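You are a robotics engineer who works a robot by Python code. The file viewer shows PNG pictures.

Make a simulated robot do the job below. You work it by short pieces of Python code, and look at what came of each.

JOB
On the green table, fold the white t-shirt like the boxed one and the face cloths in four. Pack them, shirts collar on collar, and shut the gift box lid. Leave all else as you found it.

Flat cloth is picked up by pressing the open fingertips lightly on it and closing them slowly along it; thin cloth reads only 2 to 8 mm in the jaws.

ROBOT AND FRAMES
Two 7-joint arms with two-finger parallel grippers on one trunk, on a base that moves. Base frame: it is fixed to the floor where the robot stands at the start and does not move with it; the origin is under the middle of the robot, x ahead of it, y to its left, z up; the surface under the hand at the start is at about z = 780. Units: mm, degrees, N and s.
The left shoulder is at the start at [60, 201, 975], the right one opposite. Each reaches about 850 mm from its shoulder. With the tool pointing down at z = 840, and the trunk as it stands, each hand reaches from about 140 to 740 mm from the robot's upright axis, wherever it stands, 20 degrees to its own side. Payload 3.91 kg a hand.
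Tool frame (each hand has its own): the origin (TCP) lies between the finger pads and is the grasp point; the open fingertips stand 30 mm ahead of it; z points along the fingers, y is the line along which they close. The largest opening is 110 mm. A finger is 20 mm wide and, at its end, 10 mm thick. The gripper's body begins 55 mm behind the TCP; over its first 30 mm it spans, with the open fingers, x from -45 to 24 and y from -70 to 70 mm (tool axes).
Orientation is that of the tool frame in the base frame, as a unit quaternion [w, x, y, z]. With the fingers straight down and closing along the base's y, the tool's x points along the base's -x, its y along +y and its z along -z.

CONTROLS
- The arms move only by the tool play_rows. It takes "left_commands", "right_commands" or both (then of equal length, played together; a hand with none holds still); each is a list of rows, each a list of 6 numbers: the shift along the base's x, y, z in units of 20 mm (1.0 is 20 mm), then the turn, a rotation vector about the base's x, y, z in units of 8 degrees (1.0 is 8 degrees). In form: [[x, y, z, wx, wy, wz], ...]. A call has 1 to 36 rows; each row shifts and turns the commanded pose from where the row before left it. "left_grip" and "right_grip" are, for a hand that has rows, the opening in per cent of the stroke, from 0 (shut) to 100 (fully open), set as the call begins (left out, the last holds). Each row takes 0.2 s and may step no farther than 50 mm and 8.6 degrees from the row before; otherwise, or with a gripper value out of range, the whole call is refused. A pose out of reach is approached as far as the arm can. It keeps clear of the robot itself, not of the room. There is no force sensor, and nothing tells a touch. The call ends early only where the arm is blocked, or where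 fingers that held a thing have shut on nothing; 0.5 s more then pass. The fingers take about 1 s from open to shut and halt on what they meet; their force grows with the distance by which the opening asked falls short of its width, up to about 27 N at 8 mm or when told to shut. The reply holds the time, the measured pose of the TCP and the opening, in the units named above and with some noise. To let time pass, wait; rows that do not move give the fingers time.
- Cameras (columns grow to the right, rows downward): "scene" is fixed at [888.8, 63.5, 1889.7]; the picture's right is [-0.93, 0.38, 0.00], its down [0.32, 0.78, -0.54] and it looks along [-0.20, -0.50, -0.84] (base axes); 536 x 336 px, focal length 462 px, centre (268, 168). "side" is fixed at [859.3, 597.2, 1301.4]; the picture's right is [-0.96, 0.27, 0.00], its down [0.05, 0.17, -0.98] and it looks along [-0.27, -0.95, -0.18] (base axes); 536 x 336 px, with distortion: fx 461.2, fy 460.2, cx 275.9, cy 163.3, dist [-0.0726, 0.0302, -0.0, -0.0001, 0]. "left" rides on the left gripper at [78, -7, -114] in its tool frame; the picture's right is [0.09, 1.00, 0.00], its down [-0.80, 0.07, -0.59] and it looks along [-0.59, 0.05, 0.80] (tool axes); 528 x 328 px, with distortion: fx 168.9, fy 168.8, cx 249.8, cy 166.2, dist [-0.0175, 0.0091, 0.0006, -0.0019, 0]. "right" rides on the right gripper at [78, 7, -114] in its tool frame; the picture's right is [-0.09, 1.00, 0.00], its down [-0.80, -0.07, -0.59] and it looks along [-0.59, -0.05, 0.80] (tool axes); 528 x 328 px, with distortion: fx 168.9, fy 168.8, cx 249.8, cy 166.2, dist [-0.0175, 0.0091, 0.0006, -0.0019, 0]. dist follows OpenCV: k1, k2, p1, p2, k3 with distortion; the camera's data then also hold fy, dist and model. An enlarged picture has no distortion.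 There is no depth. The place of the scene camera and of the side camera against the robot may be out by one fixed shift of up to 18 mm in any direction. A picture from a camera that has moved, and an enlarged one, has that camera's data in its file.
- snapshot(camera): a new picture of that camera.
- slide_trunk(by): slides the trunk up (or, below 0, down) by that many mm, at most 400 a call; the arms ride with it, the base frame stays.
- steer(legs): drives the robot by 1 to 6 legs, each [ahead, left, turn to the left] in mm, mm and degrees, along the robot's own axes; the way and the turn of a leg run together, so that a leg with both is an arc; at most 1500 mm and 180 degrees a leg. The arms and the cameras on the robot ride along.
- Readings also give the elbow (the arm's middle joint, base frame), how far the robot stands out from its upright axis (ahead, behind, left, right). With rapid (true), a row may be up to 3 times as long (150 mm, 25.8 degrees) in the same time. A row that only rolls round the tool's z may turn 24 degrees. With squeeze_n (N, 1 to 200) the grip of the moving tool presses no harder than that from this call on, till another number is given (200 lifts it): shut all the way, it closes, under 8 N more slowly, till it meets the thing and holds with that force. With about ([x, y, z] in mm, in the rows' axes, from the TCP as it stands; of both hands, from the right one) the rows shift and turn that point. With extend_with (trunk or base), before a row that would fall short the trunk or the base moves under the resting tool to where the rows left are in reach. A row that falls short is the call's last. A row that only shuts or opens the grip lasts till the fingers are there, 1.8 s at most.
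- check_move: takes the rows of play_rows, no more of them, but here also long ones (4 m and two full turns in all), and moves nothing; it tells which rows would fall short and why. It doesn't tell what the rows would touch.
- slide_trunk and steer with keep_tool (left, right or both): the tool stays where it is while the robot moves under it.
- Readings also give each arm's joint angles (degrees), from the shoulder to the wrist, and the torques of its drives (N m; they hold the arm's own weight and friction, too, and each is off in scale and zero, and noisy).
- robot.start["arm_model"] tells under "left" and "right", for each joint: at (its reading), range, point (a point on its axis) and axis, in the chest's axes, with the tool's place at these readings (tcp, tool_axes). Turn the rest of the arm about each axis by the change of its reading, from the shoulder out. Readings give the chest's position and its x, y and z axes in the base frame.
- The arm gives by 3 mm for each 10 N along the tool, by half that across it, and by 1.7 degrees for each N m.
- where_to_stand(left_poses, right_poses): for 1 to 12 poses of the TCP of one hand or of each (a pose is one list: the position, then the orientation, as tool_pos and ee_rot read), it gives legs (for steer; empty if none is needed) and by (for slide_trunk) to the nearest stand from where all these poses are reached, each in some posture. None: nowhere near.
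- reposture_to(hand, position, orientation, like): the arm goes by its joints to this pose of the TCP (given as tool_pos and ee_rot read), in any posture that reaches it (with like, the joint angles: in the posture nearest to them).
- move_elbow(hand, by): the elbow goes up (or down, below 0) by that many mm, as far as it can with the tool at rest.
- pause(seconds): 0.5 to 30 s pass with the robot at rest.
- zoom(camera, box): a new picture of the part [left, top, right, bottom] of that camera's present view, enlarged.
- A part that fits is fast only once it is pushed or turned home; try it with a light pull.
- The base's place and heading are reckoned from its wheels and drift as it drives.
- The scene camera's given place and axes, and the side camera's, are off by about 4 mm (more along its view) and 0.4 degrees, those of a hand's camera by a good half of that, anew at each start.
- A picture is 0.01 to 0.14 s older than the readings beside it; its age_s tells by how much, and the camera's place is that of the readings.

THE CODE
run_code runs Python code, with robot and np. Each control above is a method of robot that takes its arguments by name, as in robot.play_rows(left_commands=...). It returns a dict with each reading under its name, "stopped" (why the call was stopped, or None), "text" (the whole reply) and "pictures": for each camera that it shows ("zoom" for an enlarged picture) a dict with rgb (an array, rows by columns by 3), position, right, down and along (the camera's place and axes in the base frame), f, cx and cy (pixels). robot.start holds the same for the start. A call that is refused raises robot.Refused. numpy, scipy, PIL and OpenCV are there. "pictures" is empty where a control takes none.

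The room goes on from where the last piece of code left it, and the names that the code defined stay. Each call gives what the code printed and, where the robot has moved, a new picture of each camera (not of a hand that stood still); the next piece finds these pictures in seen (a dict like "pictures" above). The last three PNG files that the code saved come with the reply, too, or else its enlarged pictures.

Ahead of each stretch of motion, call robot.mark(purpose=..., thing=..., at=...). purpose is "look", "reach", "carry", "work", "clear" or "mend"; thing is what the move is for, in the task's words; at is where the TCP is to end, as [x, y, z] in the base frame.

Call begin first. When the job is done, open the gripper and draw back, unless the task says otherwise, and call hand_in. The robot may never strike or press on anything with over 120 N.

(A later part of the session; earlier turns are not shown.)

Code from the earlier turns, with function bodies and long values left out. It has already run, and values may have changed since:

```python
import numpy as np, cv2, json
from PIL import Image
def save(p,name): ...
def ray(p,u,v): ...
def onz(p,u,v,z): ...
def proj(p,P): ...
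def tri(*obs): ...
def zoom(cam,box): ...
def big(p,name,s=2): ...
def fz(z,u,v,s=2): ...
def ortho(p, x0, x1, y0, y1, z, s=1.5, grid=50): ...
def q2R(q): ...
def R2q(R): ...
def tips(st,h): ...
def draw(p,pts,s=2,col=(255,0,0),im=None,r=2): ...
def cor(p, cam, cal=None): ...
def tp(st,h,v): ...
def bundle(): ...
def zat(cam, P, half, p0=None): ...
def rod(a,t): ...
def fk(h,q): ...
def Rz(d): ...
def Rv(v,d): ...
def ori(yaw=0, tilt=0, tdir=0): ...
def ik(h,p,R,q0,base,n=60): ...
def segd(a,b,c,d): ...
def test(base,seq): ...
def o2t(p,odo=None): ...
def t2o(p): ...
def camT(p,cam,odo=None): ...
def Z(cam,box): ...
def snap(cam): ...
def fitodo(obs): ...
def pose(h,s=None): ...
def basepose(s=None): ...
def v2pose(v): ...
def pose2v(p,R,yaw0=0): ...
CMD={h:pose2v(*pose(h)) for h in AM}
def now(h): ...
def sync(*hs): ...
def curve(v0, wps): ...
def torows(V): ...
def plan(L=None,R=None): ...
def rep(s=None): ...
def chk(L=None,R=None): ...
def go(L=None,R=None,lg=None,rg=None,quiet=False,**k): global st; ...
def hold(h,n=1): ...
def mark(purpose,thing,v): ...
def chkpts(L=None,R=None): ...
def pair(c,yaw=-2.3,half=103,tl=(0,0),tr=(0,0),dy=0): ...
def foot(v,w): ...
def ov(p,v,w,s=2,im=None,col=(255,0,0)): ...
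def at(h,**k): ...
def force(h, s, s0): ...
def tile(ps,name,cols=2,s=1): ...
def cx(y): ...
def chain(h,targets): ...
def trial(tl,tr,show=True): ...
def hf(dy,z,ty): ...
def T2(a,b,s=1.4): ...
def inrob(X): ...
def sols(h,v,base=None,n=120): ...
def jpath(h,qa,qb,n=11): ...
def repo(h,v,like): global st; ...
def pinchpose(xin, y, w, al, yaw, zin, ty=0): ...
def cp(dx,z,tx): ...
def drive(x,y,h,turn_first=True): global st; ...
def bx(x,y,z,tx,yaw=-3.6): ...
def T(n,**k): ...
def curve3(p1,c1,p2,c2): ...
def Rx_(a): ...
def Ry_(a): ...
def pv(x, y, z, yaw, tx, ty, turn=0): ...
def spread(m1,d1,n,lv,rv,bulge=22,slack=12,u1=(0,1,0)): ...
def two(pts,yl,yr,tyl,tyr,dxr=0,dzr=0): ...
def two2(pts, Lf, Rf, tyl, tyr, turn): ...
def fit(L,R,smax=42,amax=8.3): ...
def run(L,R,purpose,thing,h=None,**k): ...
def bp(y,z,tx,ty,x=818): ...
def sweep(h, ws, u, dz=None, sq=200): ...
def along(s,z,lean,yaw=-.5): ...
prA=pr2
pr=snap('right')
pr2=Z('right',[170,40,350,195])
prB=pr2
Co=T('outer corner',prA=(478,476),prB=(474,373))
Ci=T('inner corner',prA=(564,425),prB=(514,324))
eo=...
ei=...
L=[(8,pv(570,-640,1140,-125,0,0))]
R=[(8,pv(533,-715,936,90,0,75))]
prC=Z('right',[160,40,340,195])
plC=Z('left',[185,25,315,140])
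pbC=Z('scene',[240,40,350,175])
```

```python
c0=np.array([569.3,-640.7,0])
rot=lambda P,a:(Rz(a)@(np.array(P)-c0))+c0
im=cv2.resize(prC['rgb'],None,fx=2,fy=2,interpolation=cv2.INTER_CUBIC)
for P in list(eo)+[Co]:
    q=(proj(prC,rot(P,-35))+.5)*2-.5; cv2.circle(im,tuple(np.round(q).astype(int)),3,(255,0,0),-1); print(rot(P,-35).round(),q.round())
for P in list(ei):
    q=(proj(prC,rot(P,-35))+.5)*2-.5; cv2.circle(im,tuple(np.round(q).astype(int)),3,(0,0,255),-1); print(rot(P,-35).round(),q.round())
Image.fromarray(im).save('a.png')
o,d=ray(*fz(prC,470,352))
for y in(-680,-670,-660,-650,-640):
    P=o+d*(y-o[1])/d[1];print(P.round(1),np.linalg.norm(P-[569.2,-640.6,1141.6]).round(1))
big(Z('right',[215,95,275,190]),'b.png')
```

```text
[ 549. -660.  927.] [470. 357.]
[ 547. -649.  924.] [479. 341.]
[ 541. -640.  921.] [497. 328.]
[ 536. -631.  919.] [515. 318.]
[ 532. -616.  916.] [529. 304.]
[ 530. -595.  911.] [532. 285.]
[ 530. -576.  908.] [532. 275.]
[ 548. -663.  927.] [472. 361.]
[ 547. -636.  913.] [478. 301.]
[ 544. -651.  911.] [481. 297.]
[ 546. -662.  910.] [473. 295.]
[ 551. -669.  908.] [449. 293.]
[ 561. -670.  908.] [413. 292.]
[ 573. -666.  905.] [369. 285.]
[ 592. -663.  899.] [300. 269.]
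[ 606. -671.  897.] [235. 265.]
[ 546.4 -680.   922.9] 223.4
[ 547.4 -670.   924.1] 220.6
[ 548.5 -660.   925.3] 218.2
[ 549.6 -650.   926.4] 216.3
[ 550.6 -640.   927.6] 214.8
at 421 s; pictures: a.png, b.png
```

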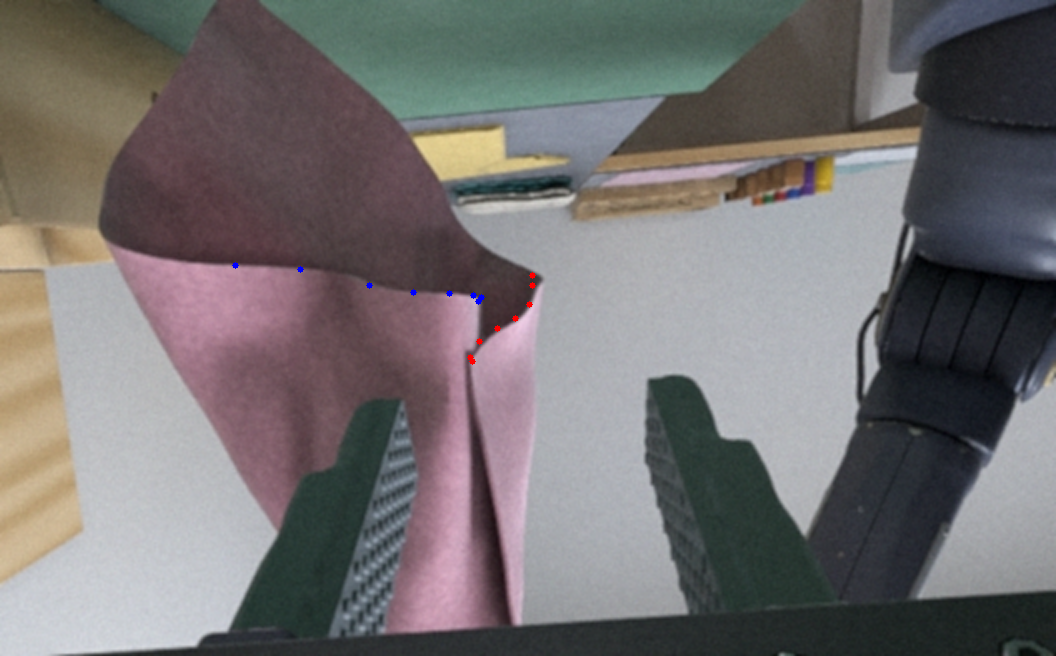

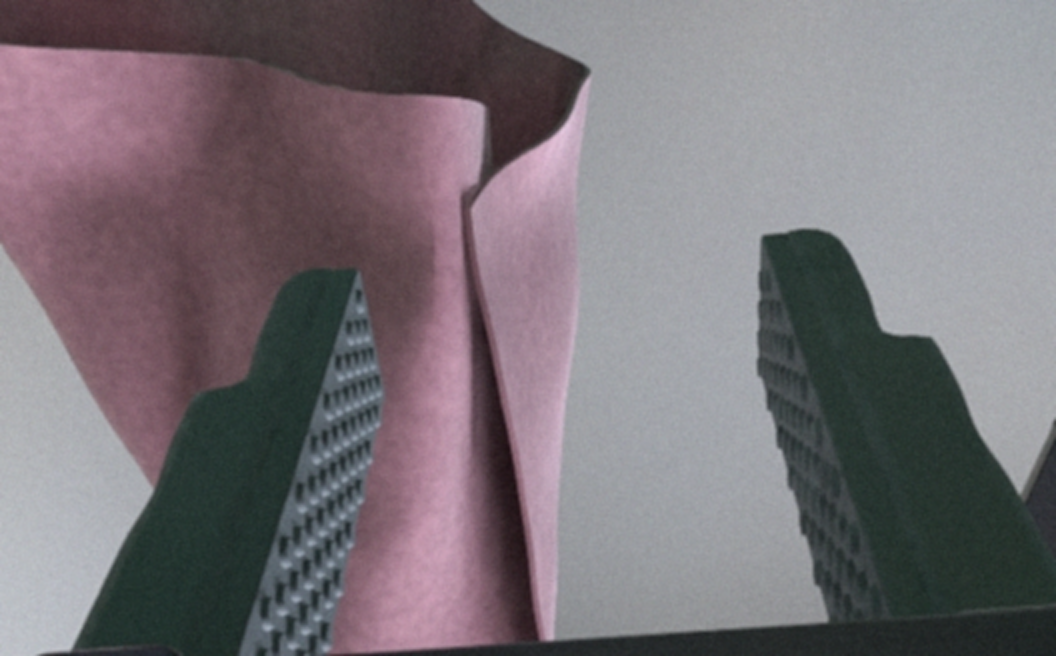

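```python
R=[(2,pv(531,-682,936,90,0,75)),(6,pv(531,-630,936,90,0,75))]
run(None,R,'reach','pink face cloth second corner')
prD=Z('right',[160,40,340,195]); big(prD,'a.png')
big(Z('right',[205,90,295,195]),'b.png')
pbD=Z('scene',[240,40,350,175]); big(pbD,'c.png')
```

```text
right_commands 6 max step 18.1 0.0
every row is in reach
l tip [568.7, -639.7, 1141.4, -124.8, 0.1, 0.1] off [-1.3, 0.3, 1.4] w 2.0 q [-51, 50, 0, 30, -14, 115, -78] tq [-4.85, -16.2, 0.41, -6.15]
r tip [530.5, -630.8, 935.6, 89.9, -0.0, 75.3] off [-0.5, -0.8, -0.4] w 50.0 q [64, 38, 57, 114, 27, 57, -118] tq [-3.68, -13.32, 5.51, -2.09]
t 422.1 chest z 973.9 stopped None
at 423 s; pictures: scene, right, side, a.png, b.png, c.png
```

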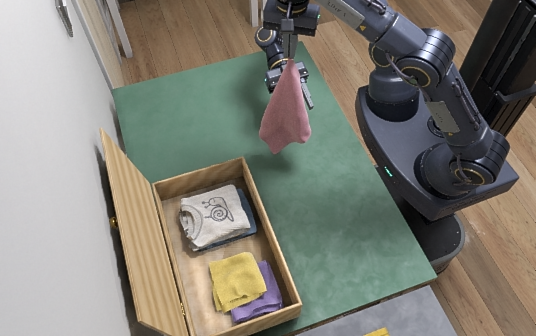

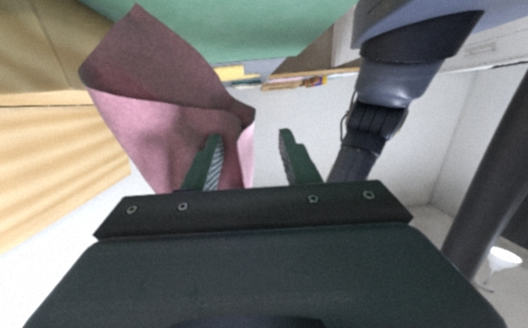

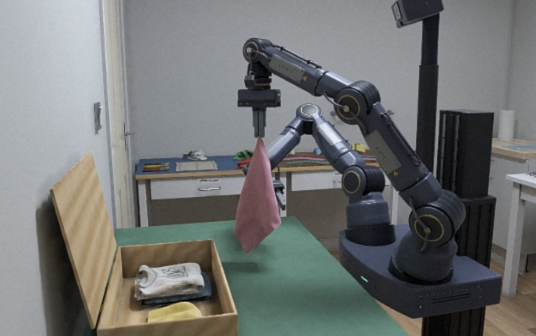

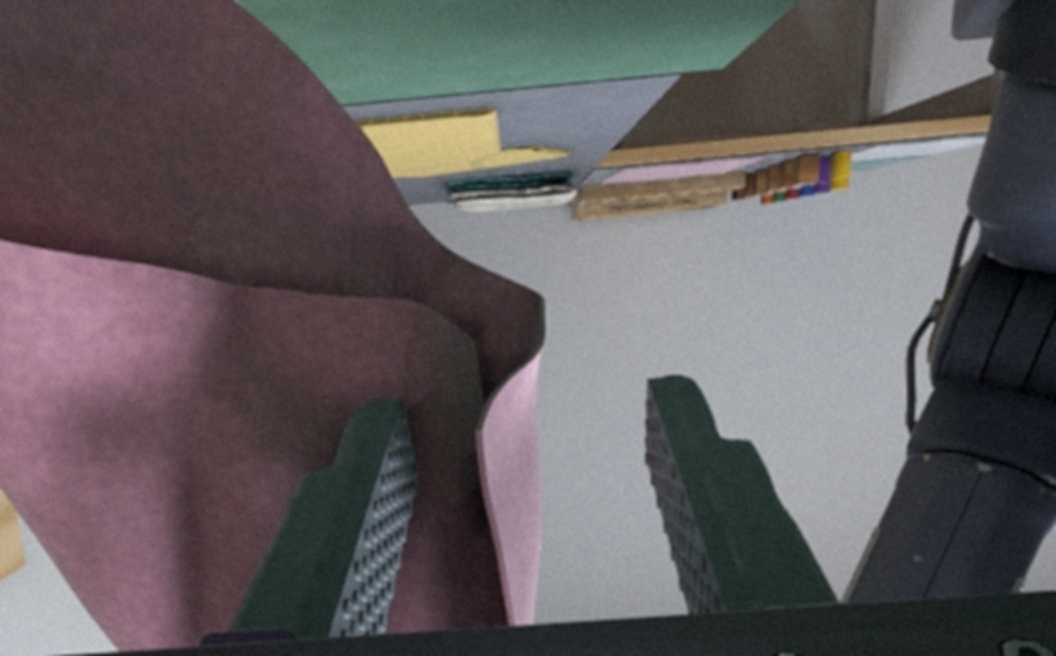

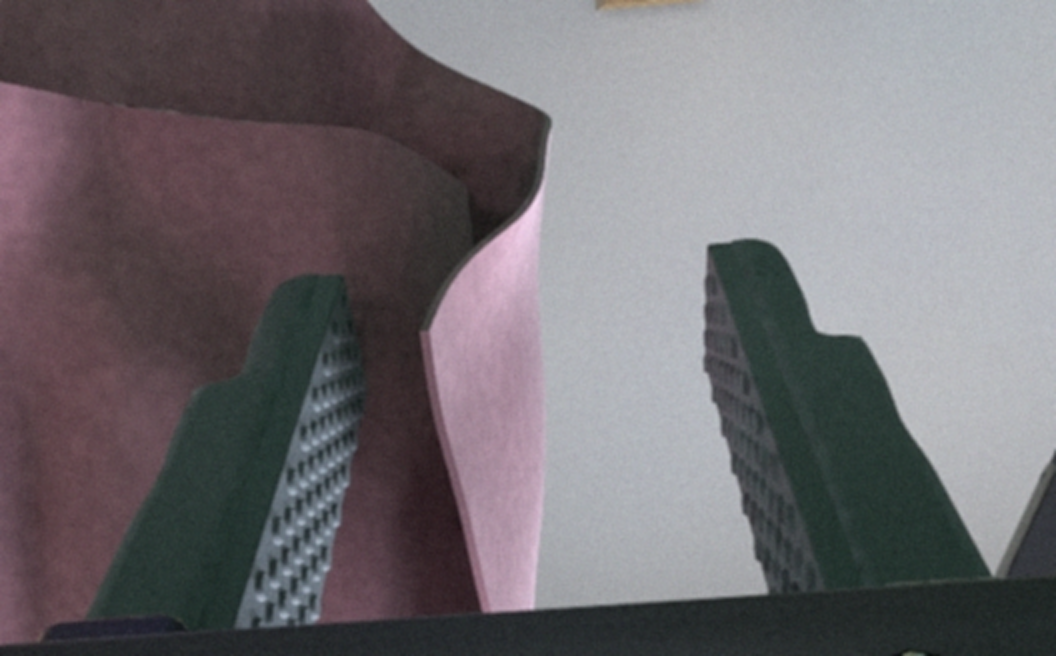

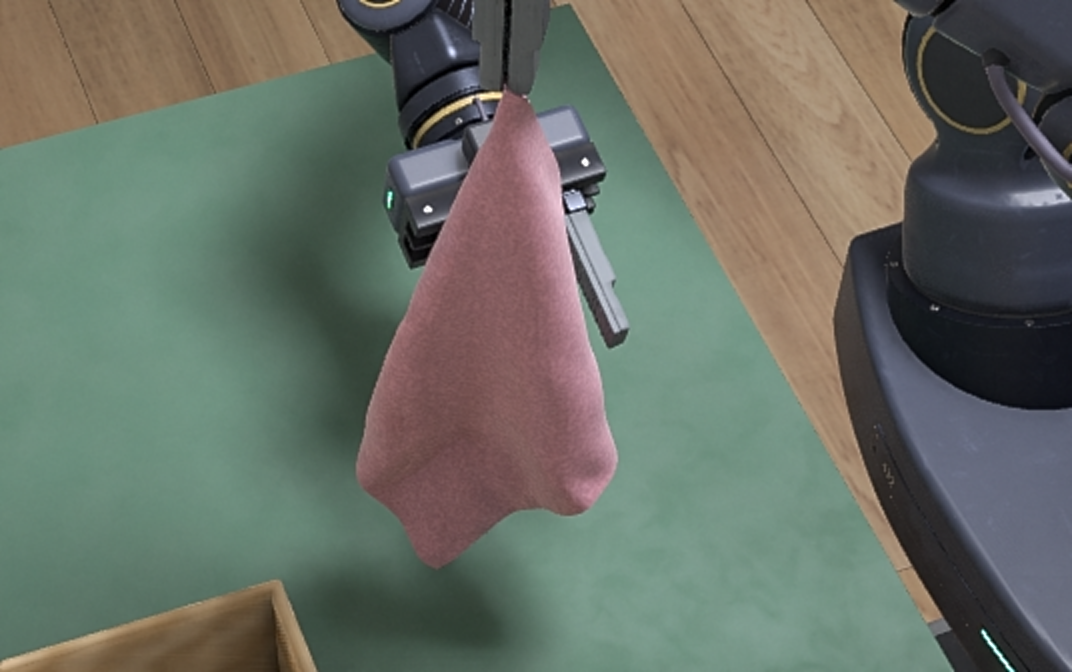

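```python
o,d=ray(*fz(prD,480,432))
for y in(-670,-660,-655,-650,-645,-640,-630):
    P=o+d*(y-o[1])/d[1];print(P.round(1),np.linalg.norm(P-[568.7,-639.7,1141.4]).round(1))
```

```text
[ 536.3 -670.   926.6] 219.4
[ 537.3 -660.   928.9] 215.8
[ 537.9 -655.   930. ] 214.2
[ 538.4 -650.   931.2] 212.7
[ 538.9 -645.   932.3] 211.3
[ 539.4 -640.   933.5] 210.0
[ 540.5 -630.   935.8] 207.8
at 423 s; pictures: none, as the robot has not moved
```

```python
mark('reach','pink face cloth second corner',at('right',dx=3,dz=-1.5))
go(None,[(2,at('right',dx=3,dz=-1.5))],rg=0,squeeze_n=200)
robot.pause(seconds=0.5)
prE=Z('right',[160,40,340,195]); big(prE,'a.png')
big(Z('right',[205,90,295,195]),'b.png')
```

```text
l tip [568.7, -639.7, 1141.4, -124.8, 0.1, 0.1] off [-1.3, 0.3, 1.4] w 2.0 q [-51, 50, 0, 30, -14, 115, -78] tq [-4.8, -16.37, 0.52, -6.08]
r tip [533.5, -630.7, 933.9, 89.9, 0.3, 75.1] off [-0.5, -0.7, -0.6] w 2.0 q [64, 39, 57, 114, 27, 57, -118] tq [-3.88, -14.15, 5.45, -2.39]
t 424.2 chest z 973.9 stopped None
at 425 s; pictures: scene, right, side, a.png, b.png
```

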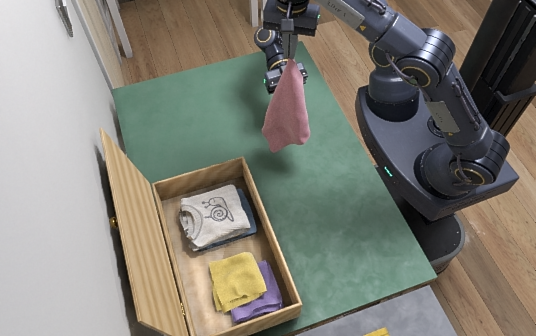

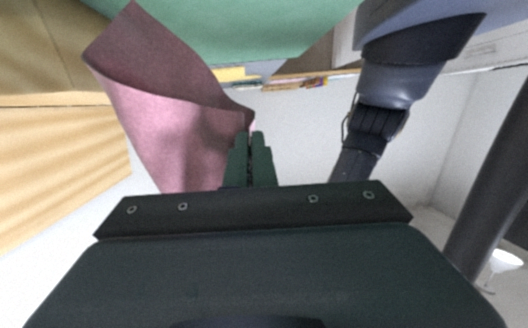

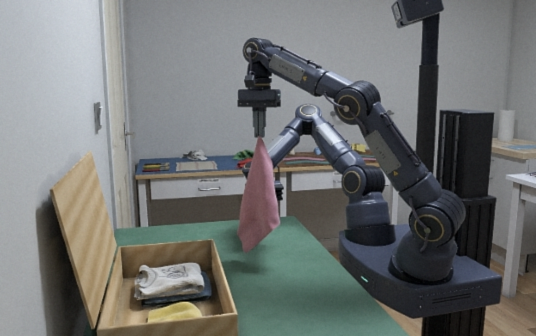

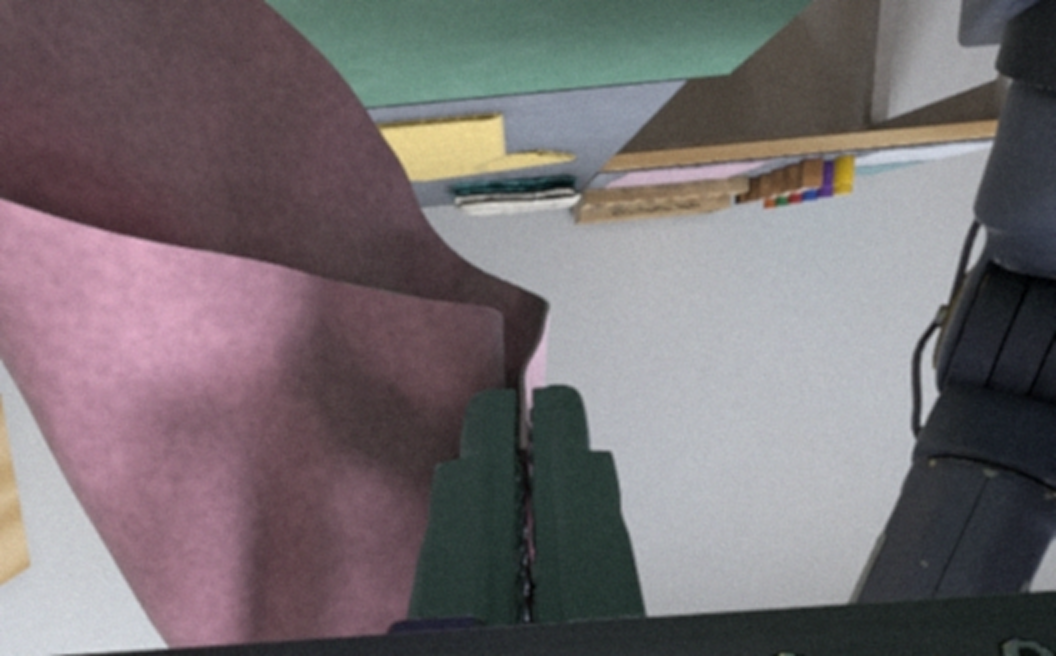

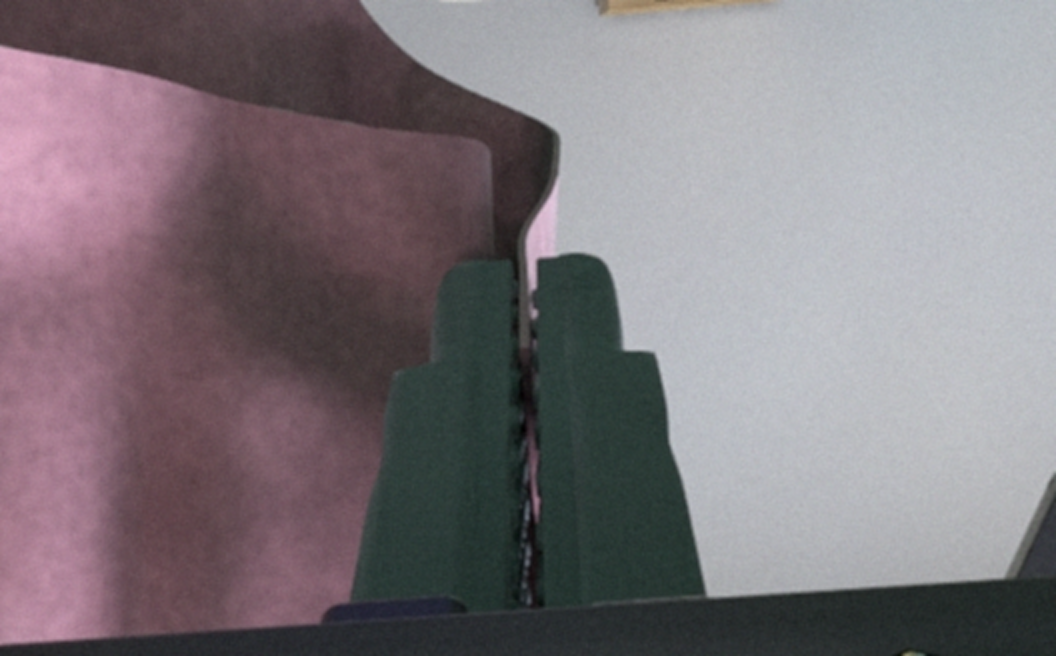

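```python
u1=np.array([0,1,.06]);u1/=np.linalg.norm(u1)
L,R=spread((590,-672,1046),209,16,(-90,0,-30),(90,0,-3),u1=u1)
print(L[-1][1].round(1),R[-1][1].round(1), np.linalg.norm(CMD['left'][:3]-CMD['right'][:3]))
c=chk(L,R)
if 'every row' in c['text']:
    mark('work','pink face cloth',R[-1][1]); go(L,R)
    robot.pause(seconds=1.0)
    pa=Z('side',[215,150,315,280]); pb=Z('scene',[240,40,350,175])
    big(pa,'a.png');big(pb,'b.png')
    tile([snap('left'),snap('right')],'c.png',cols=2,s=1)
```

```text
[ 590.  -567.7 1052.3  -90.     0.   -30. ] [ 590.  -776.3 1039.7   90.     0.    -3. ] 208.8689780699853
left_commands 16 max step 14.9 4.4
right_commands 16 max step 19.2 7.5
every row is in reach
l tip [589.4, -566.7, 1053.6, -89.9, 0.1, -30.2] off [-0.6, 1.0, 1.3] w 2.0 q [-30, 24, 0, 82, 10, 69, -63] tq [-3.85, -12.29, 1.37, -6.49]
r tip [589.5, -775.4, 1039.0, 89.9, 0.1, -2.8] off [-0.5, 0.9, -0.7] w 2.0 q [26, 17, 47, 83, -34, 93, -69] tq [-4.0, -13.04, 3.34, -5.26]
t 429.8 chest z 973.9 stopped None
at 432 s; pictures: scene, right, left, side, a.png, b.png, c.png
```

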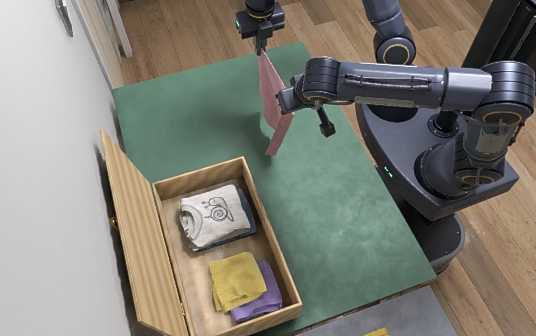

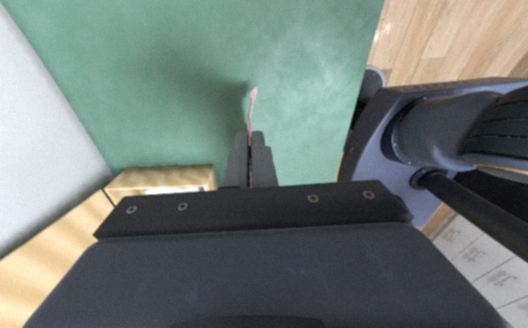

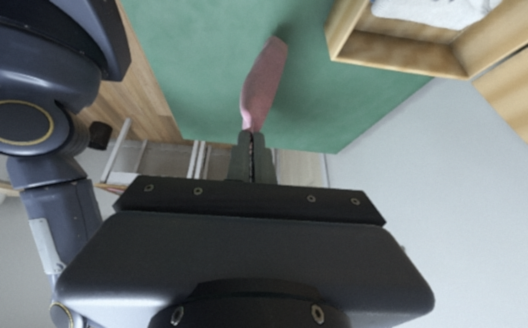

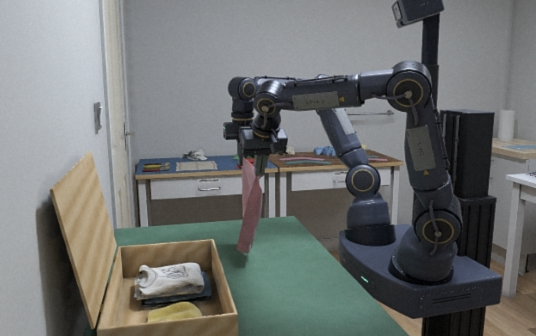

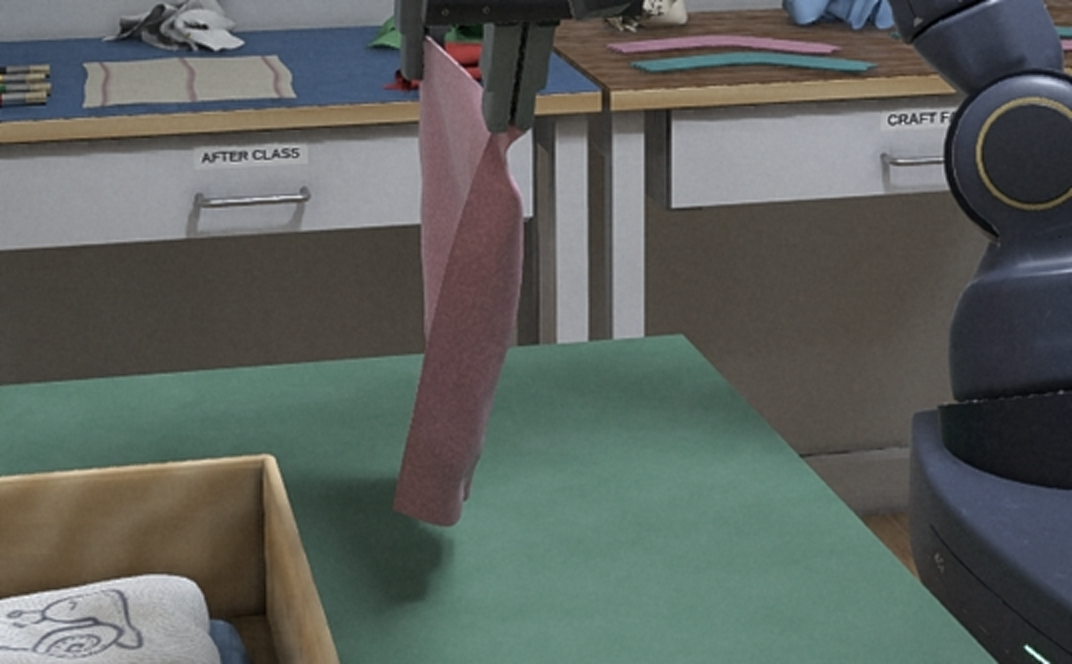

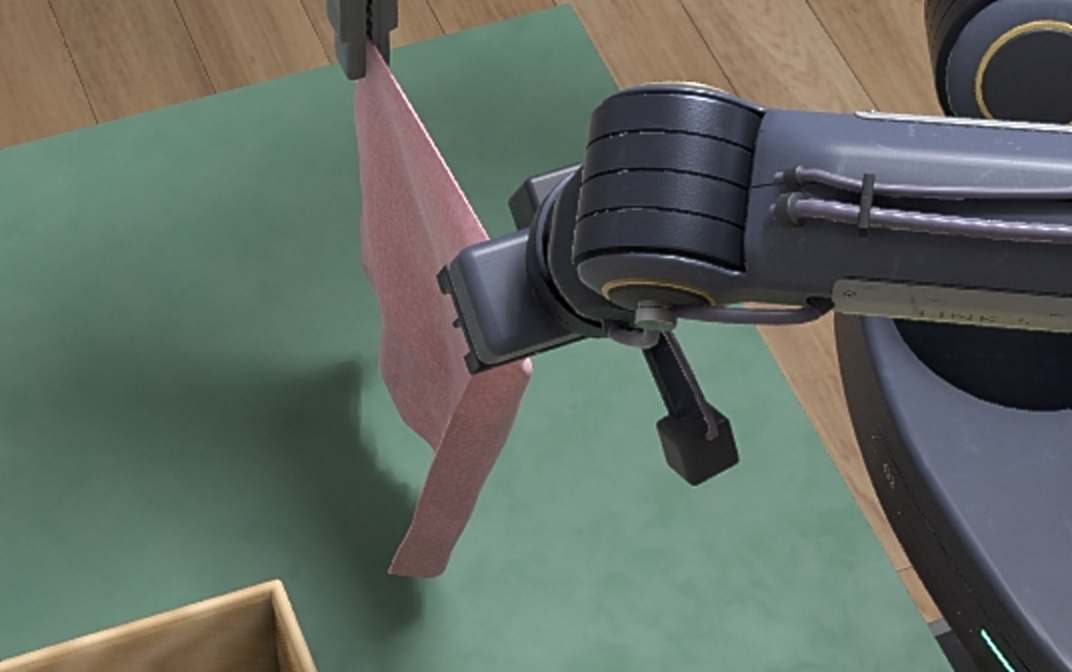

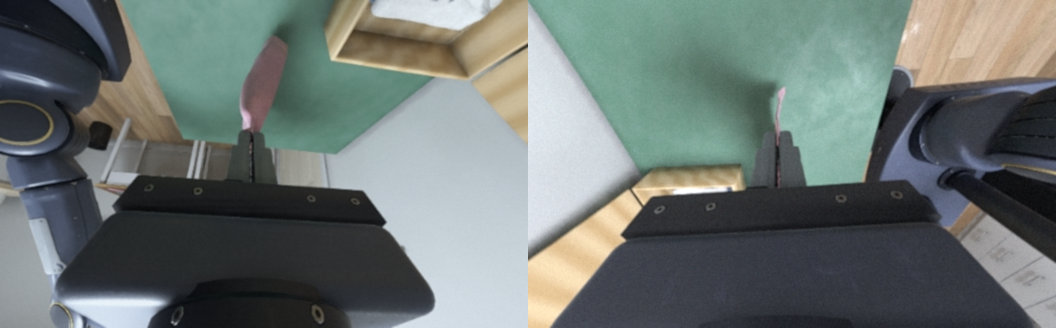

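```python
pl2=Z('left',[205,20,325,145]); big(pl2,'a.png')
pa2=Z('side',[240,160,280,200]); big(pa2,'b.png')
pr2=Z('right',[215,70,290,145]); big(pr2,'c.png')
T('left low corner',pa=(395,510),pb=(390,573))
T('fold low',pa=(452,525),pb=(441,575))
T('top bulge',pa=(523,215),pb=(531,370))
```

```text
left low corner [645.0, -603.0, 829.0] [0.3, 0.3]
fold low [616.0, -597.0, 819.0] [1.4, 1.4]
top bulge [576.0, -585.0, 995.0] [0.1, 0.1]
at 432 s; pictures: a.png, b.png, c.png
```

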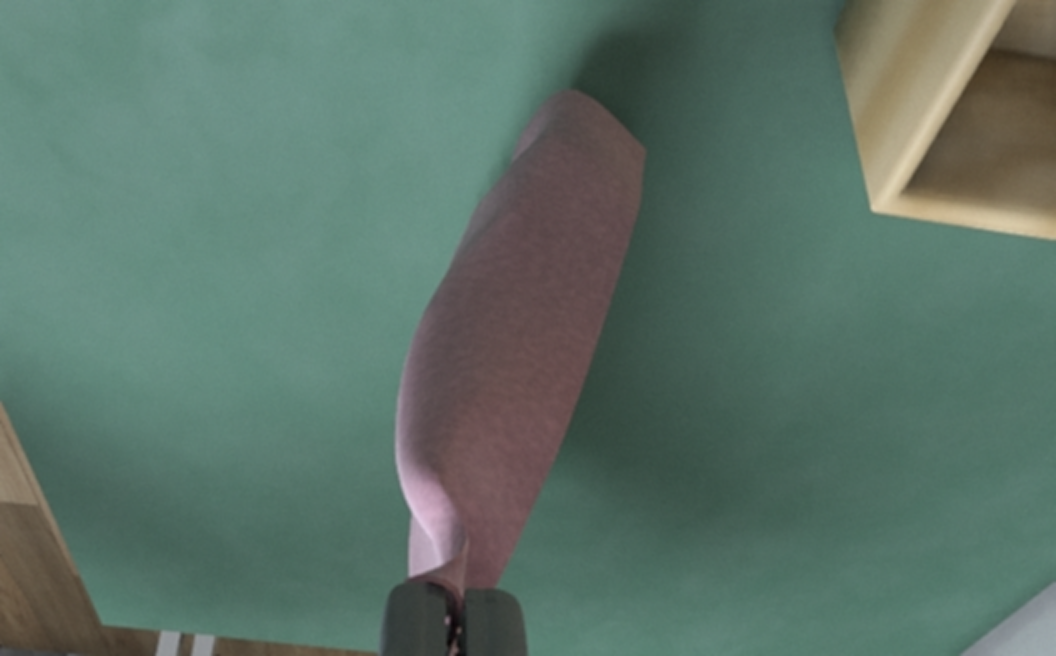

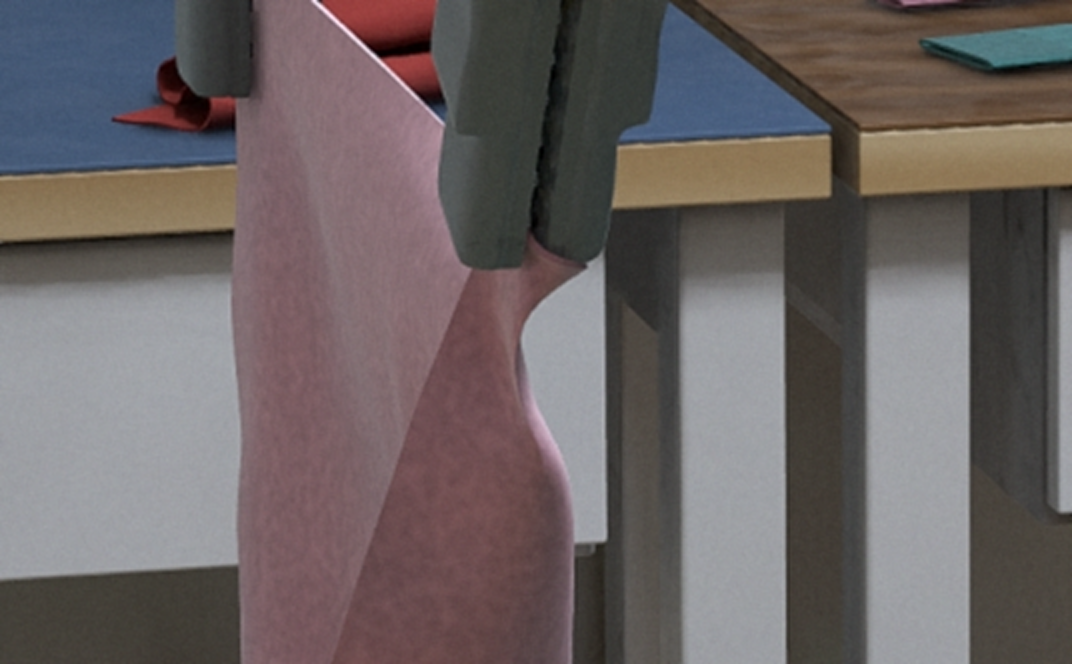

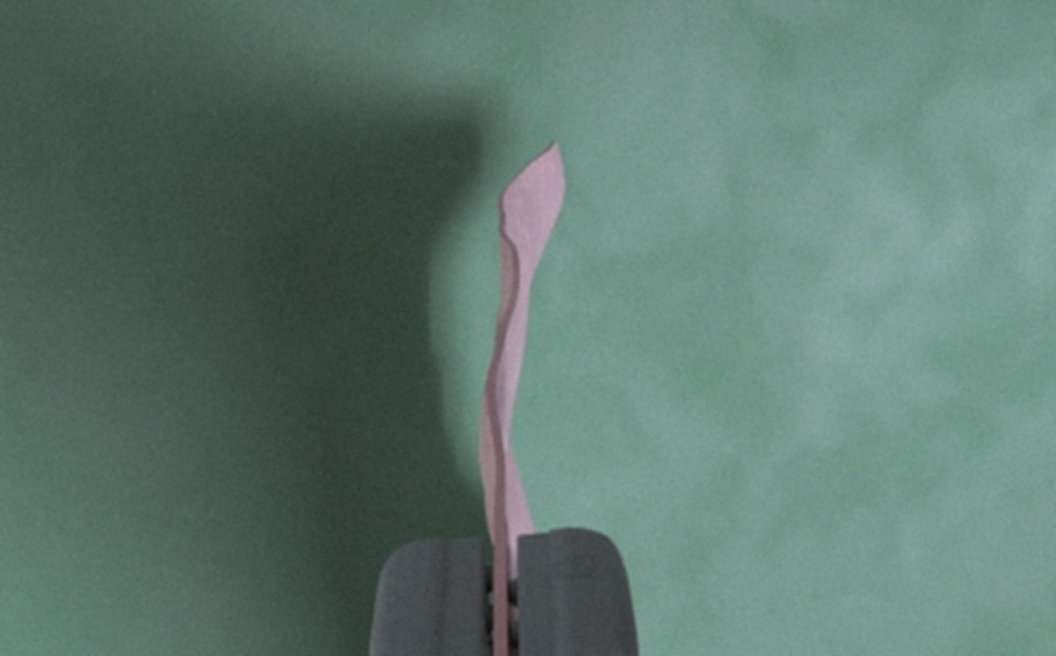

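```python
L=[(12,pv(590,-568,1052,-5,0,5))]
run(L,None,'work','pink face cloth',h='left')
robot.pause(seconds=1.0)
pa=Z('side',[215,150,315,280]); pb=Z('scene',[240,40,350,175])
big(pa,'a.png');big(pb,'b.png')
pl2=Z('left',[170,20,400,200]); big(pl2,'c.png')
```

```text
left_commands 15 max step 1.6 8.0
every row is in reach
l tip [589.1, -567.3, 1053.3, -5.1, -0.1, 5.1] off [-0.9, 0.7, 1.3] w 2.0 q [-56, 42, -24, 60, -4, 95, 30] tq [-4.37, -14.41, -0.34, -6.64]
r tip [589.4, -776.6, 1039.1, 89.9, 0.2, -2.8] off [-0.6, -0.3, -0.6] w 2.0 q [27, 17, 47, 83, -34, 93, -70] tq [-4.88, -12.58, 3.83, -5.28]
t 435.2 chest z 974.7 stopped None
at 436 s; pictures: scene, left, side, a.png, b.png, c.png
```

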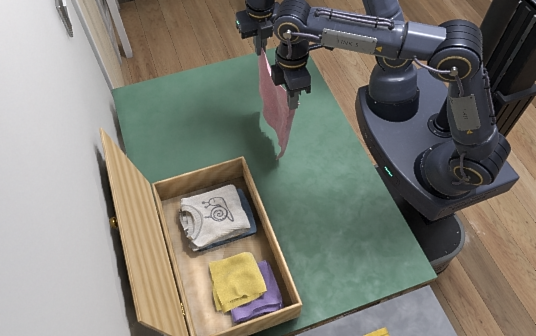

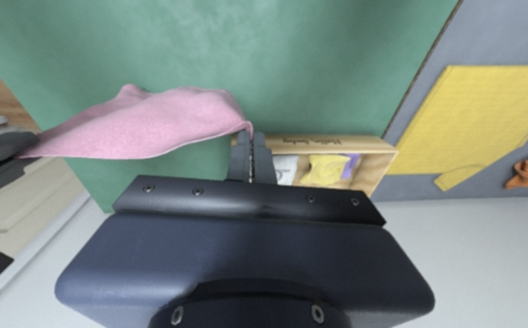

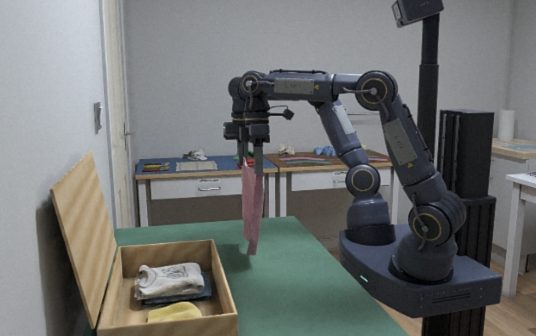

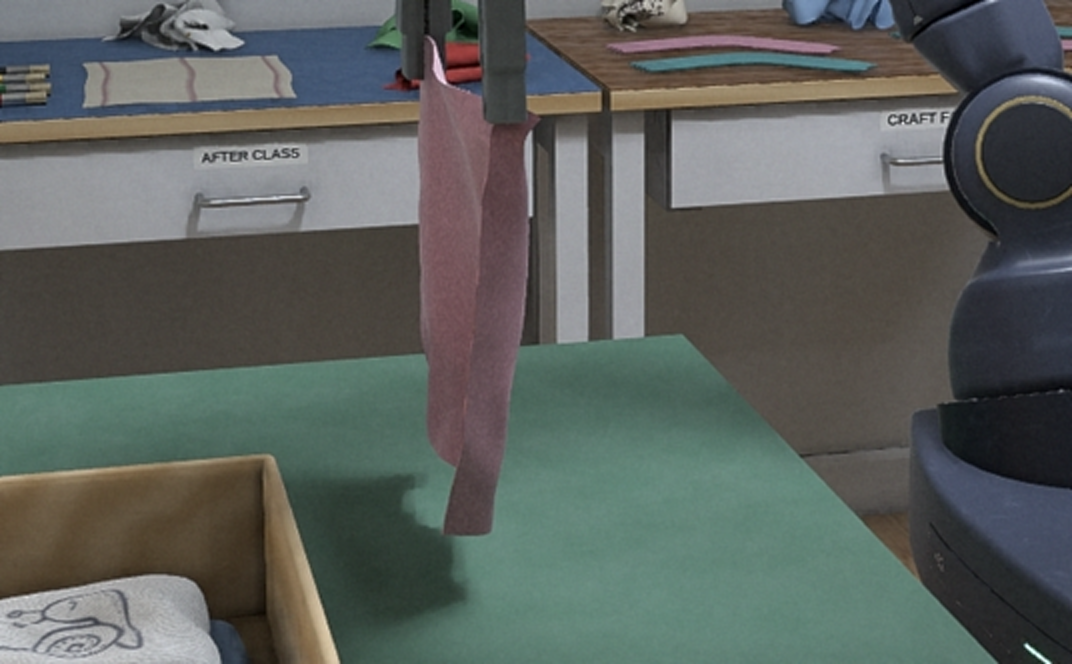

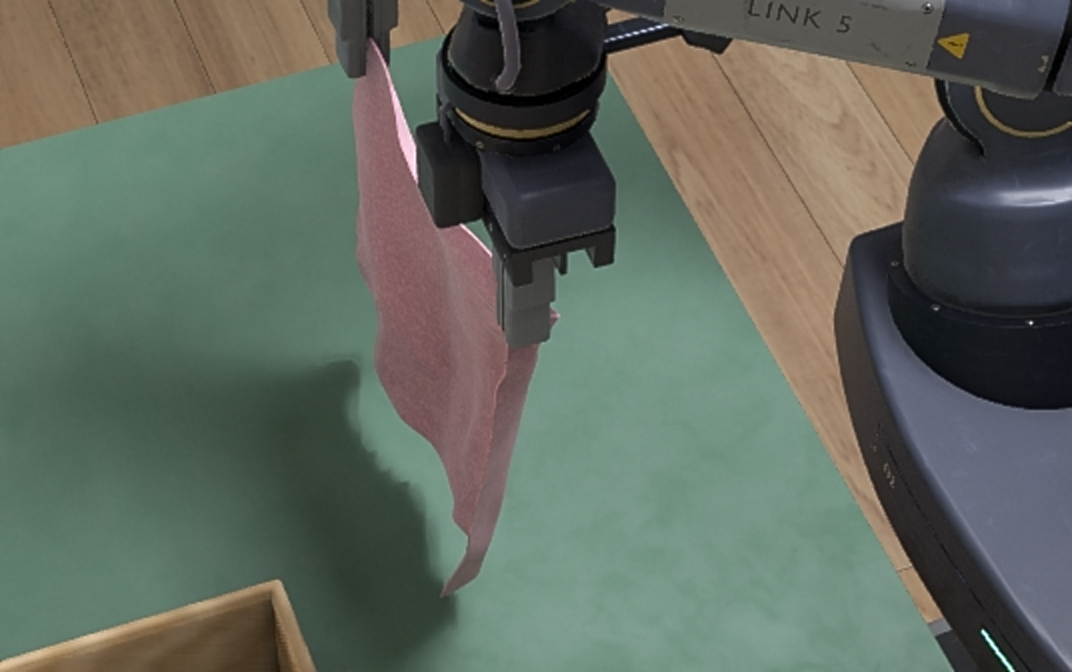

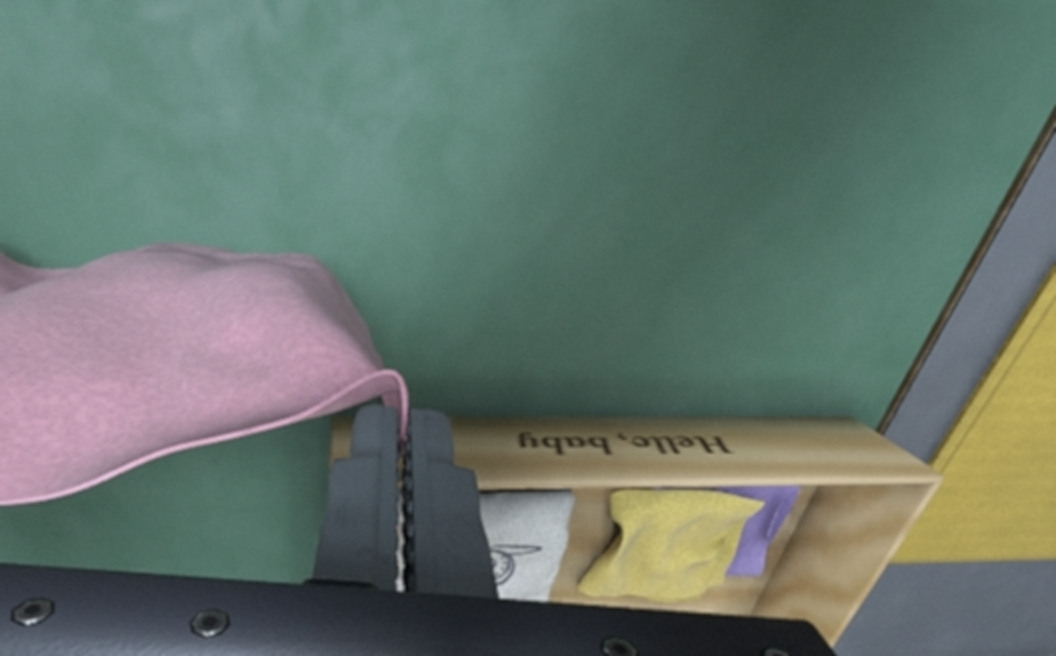

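```python
print([j['range'] for j in robot.start['arm_model']['left']['joints']] if 'joints' in robot.start['arm_model']['left'] else robot.start['arm_model']['left'].keys())
L=[(6,pv(590,-565,1052,40,0,-10)),(13,pv(590,-562,1052,88,0,-28))]
run(L,None,'work','pink face cloth',h='left')
robot.pause(seconds=1.0)
pa=Z('side',[215,150,315,280]); pb=Z('scene',[240,40,350,175])
big(pa,'a.png');big(pb,'b.png')
tile([snap('left'),snap('right')],'c.png',cols=2,s=1)
```

```text
dict_keys(['at', 'range', 'point', 'axis', 'slides', 'tcp', 'tool_axes', 'A', 'P', 'lo', 'hi', 'R'])
left_commands 15 max step 1.9 7.9
every row is in reach
l tip [588.6, -561.5, 1053.6, 87.9, -0.3, -28.1] off [-1.4, 0.5, 1.6] w 2.0 q [-56, 29, -39, 81, 26, 75, 103] tq [-4.08, -10.47, 0.27, -6.75]
r tip [589.4, -776.4, 1039.2, 89.9, 0.2, -2.9] off [-0.6, -0.1, -0.5] w 2.0 q [27, 17, 47, 83, -34, 93, -70] tq [-4.51, -12.65, 3.67, -5.18]
t 439.5 chest z 974.3 stopped None
at 441 s; pictures: scene, left, side, a.png, b.png, c.png
```

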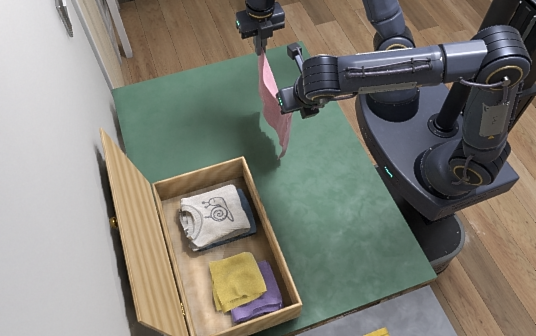

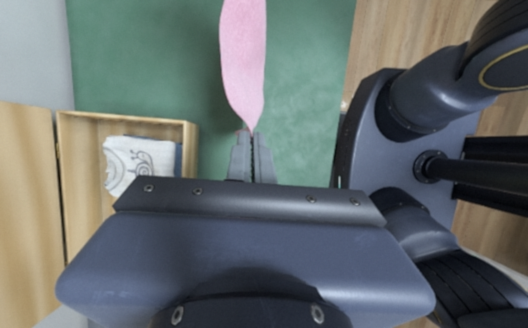

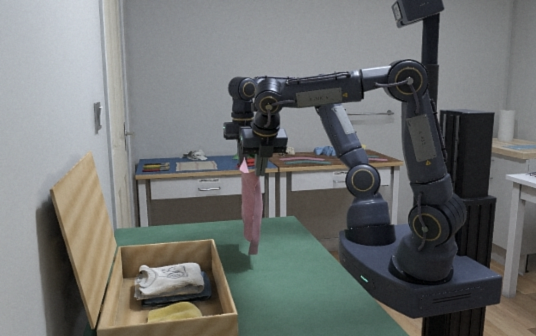

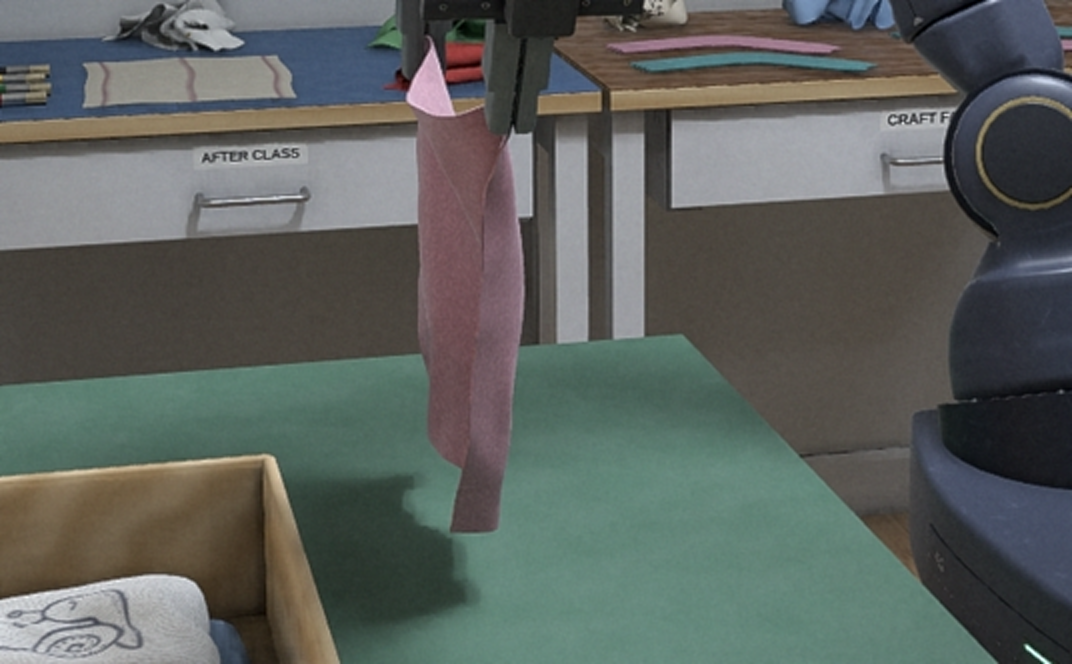

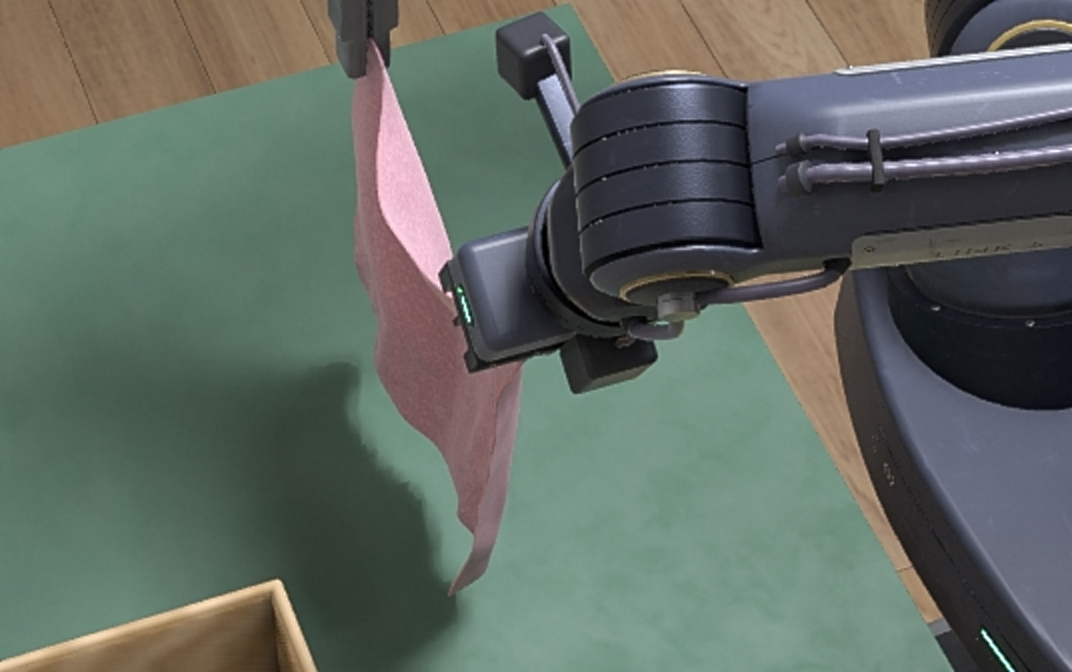

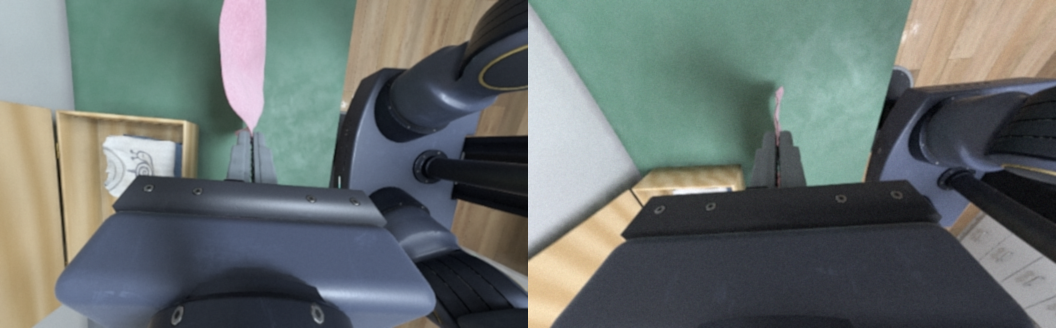

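```python
T('left low corner',pa=(450,532),pb=(449,596))
T('fold low',pa=(499,529),pb=(483,573))
T('hem bulge',pa=(408,100),pb=(381,215))
pr2=Z('right',[215,70,290,145]); 
T('right low corner?',pa=(427,400),pb=(360,268))
pa3=Z('side',[235,205,275,265]); big(pa3,'a.png'); big(pr2,'b.png')
pl2=Z('left',[190,0,310,140]); big(pl2,'c.png')
```

```text
left low corner [619.0, -581.0, 822.0] [0.0, 0.0]
fold low [591.0, -592.0, 816.0] [2.3, 2.3]
hem bulge [622.0, -667.0, 1045.0] [0.9, 0.9]
right low corner? [576.0, -834.0, 812.0] [2.3, 2.3]
at 441 s; pictures: a.png, b.png, c.png
```

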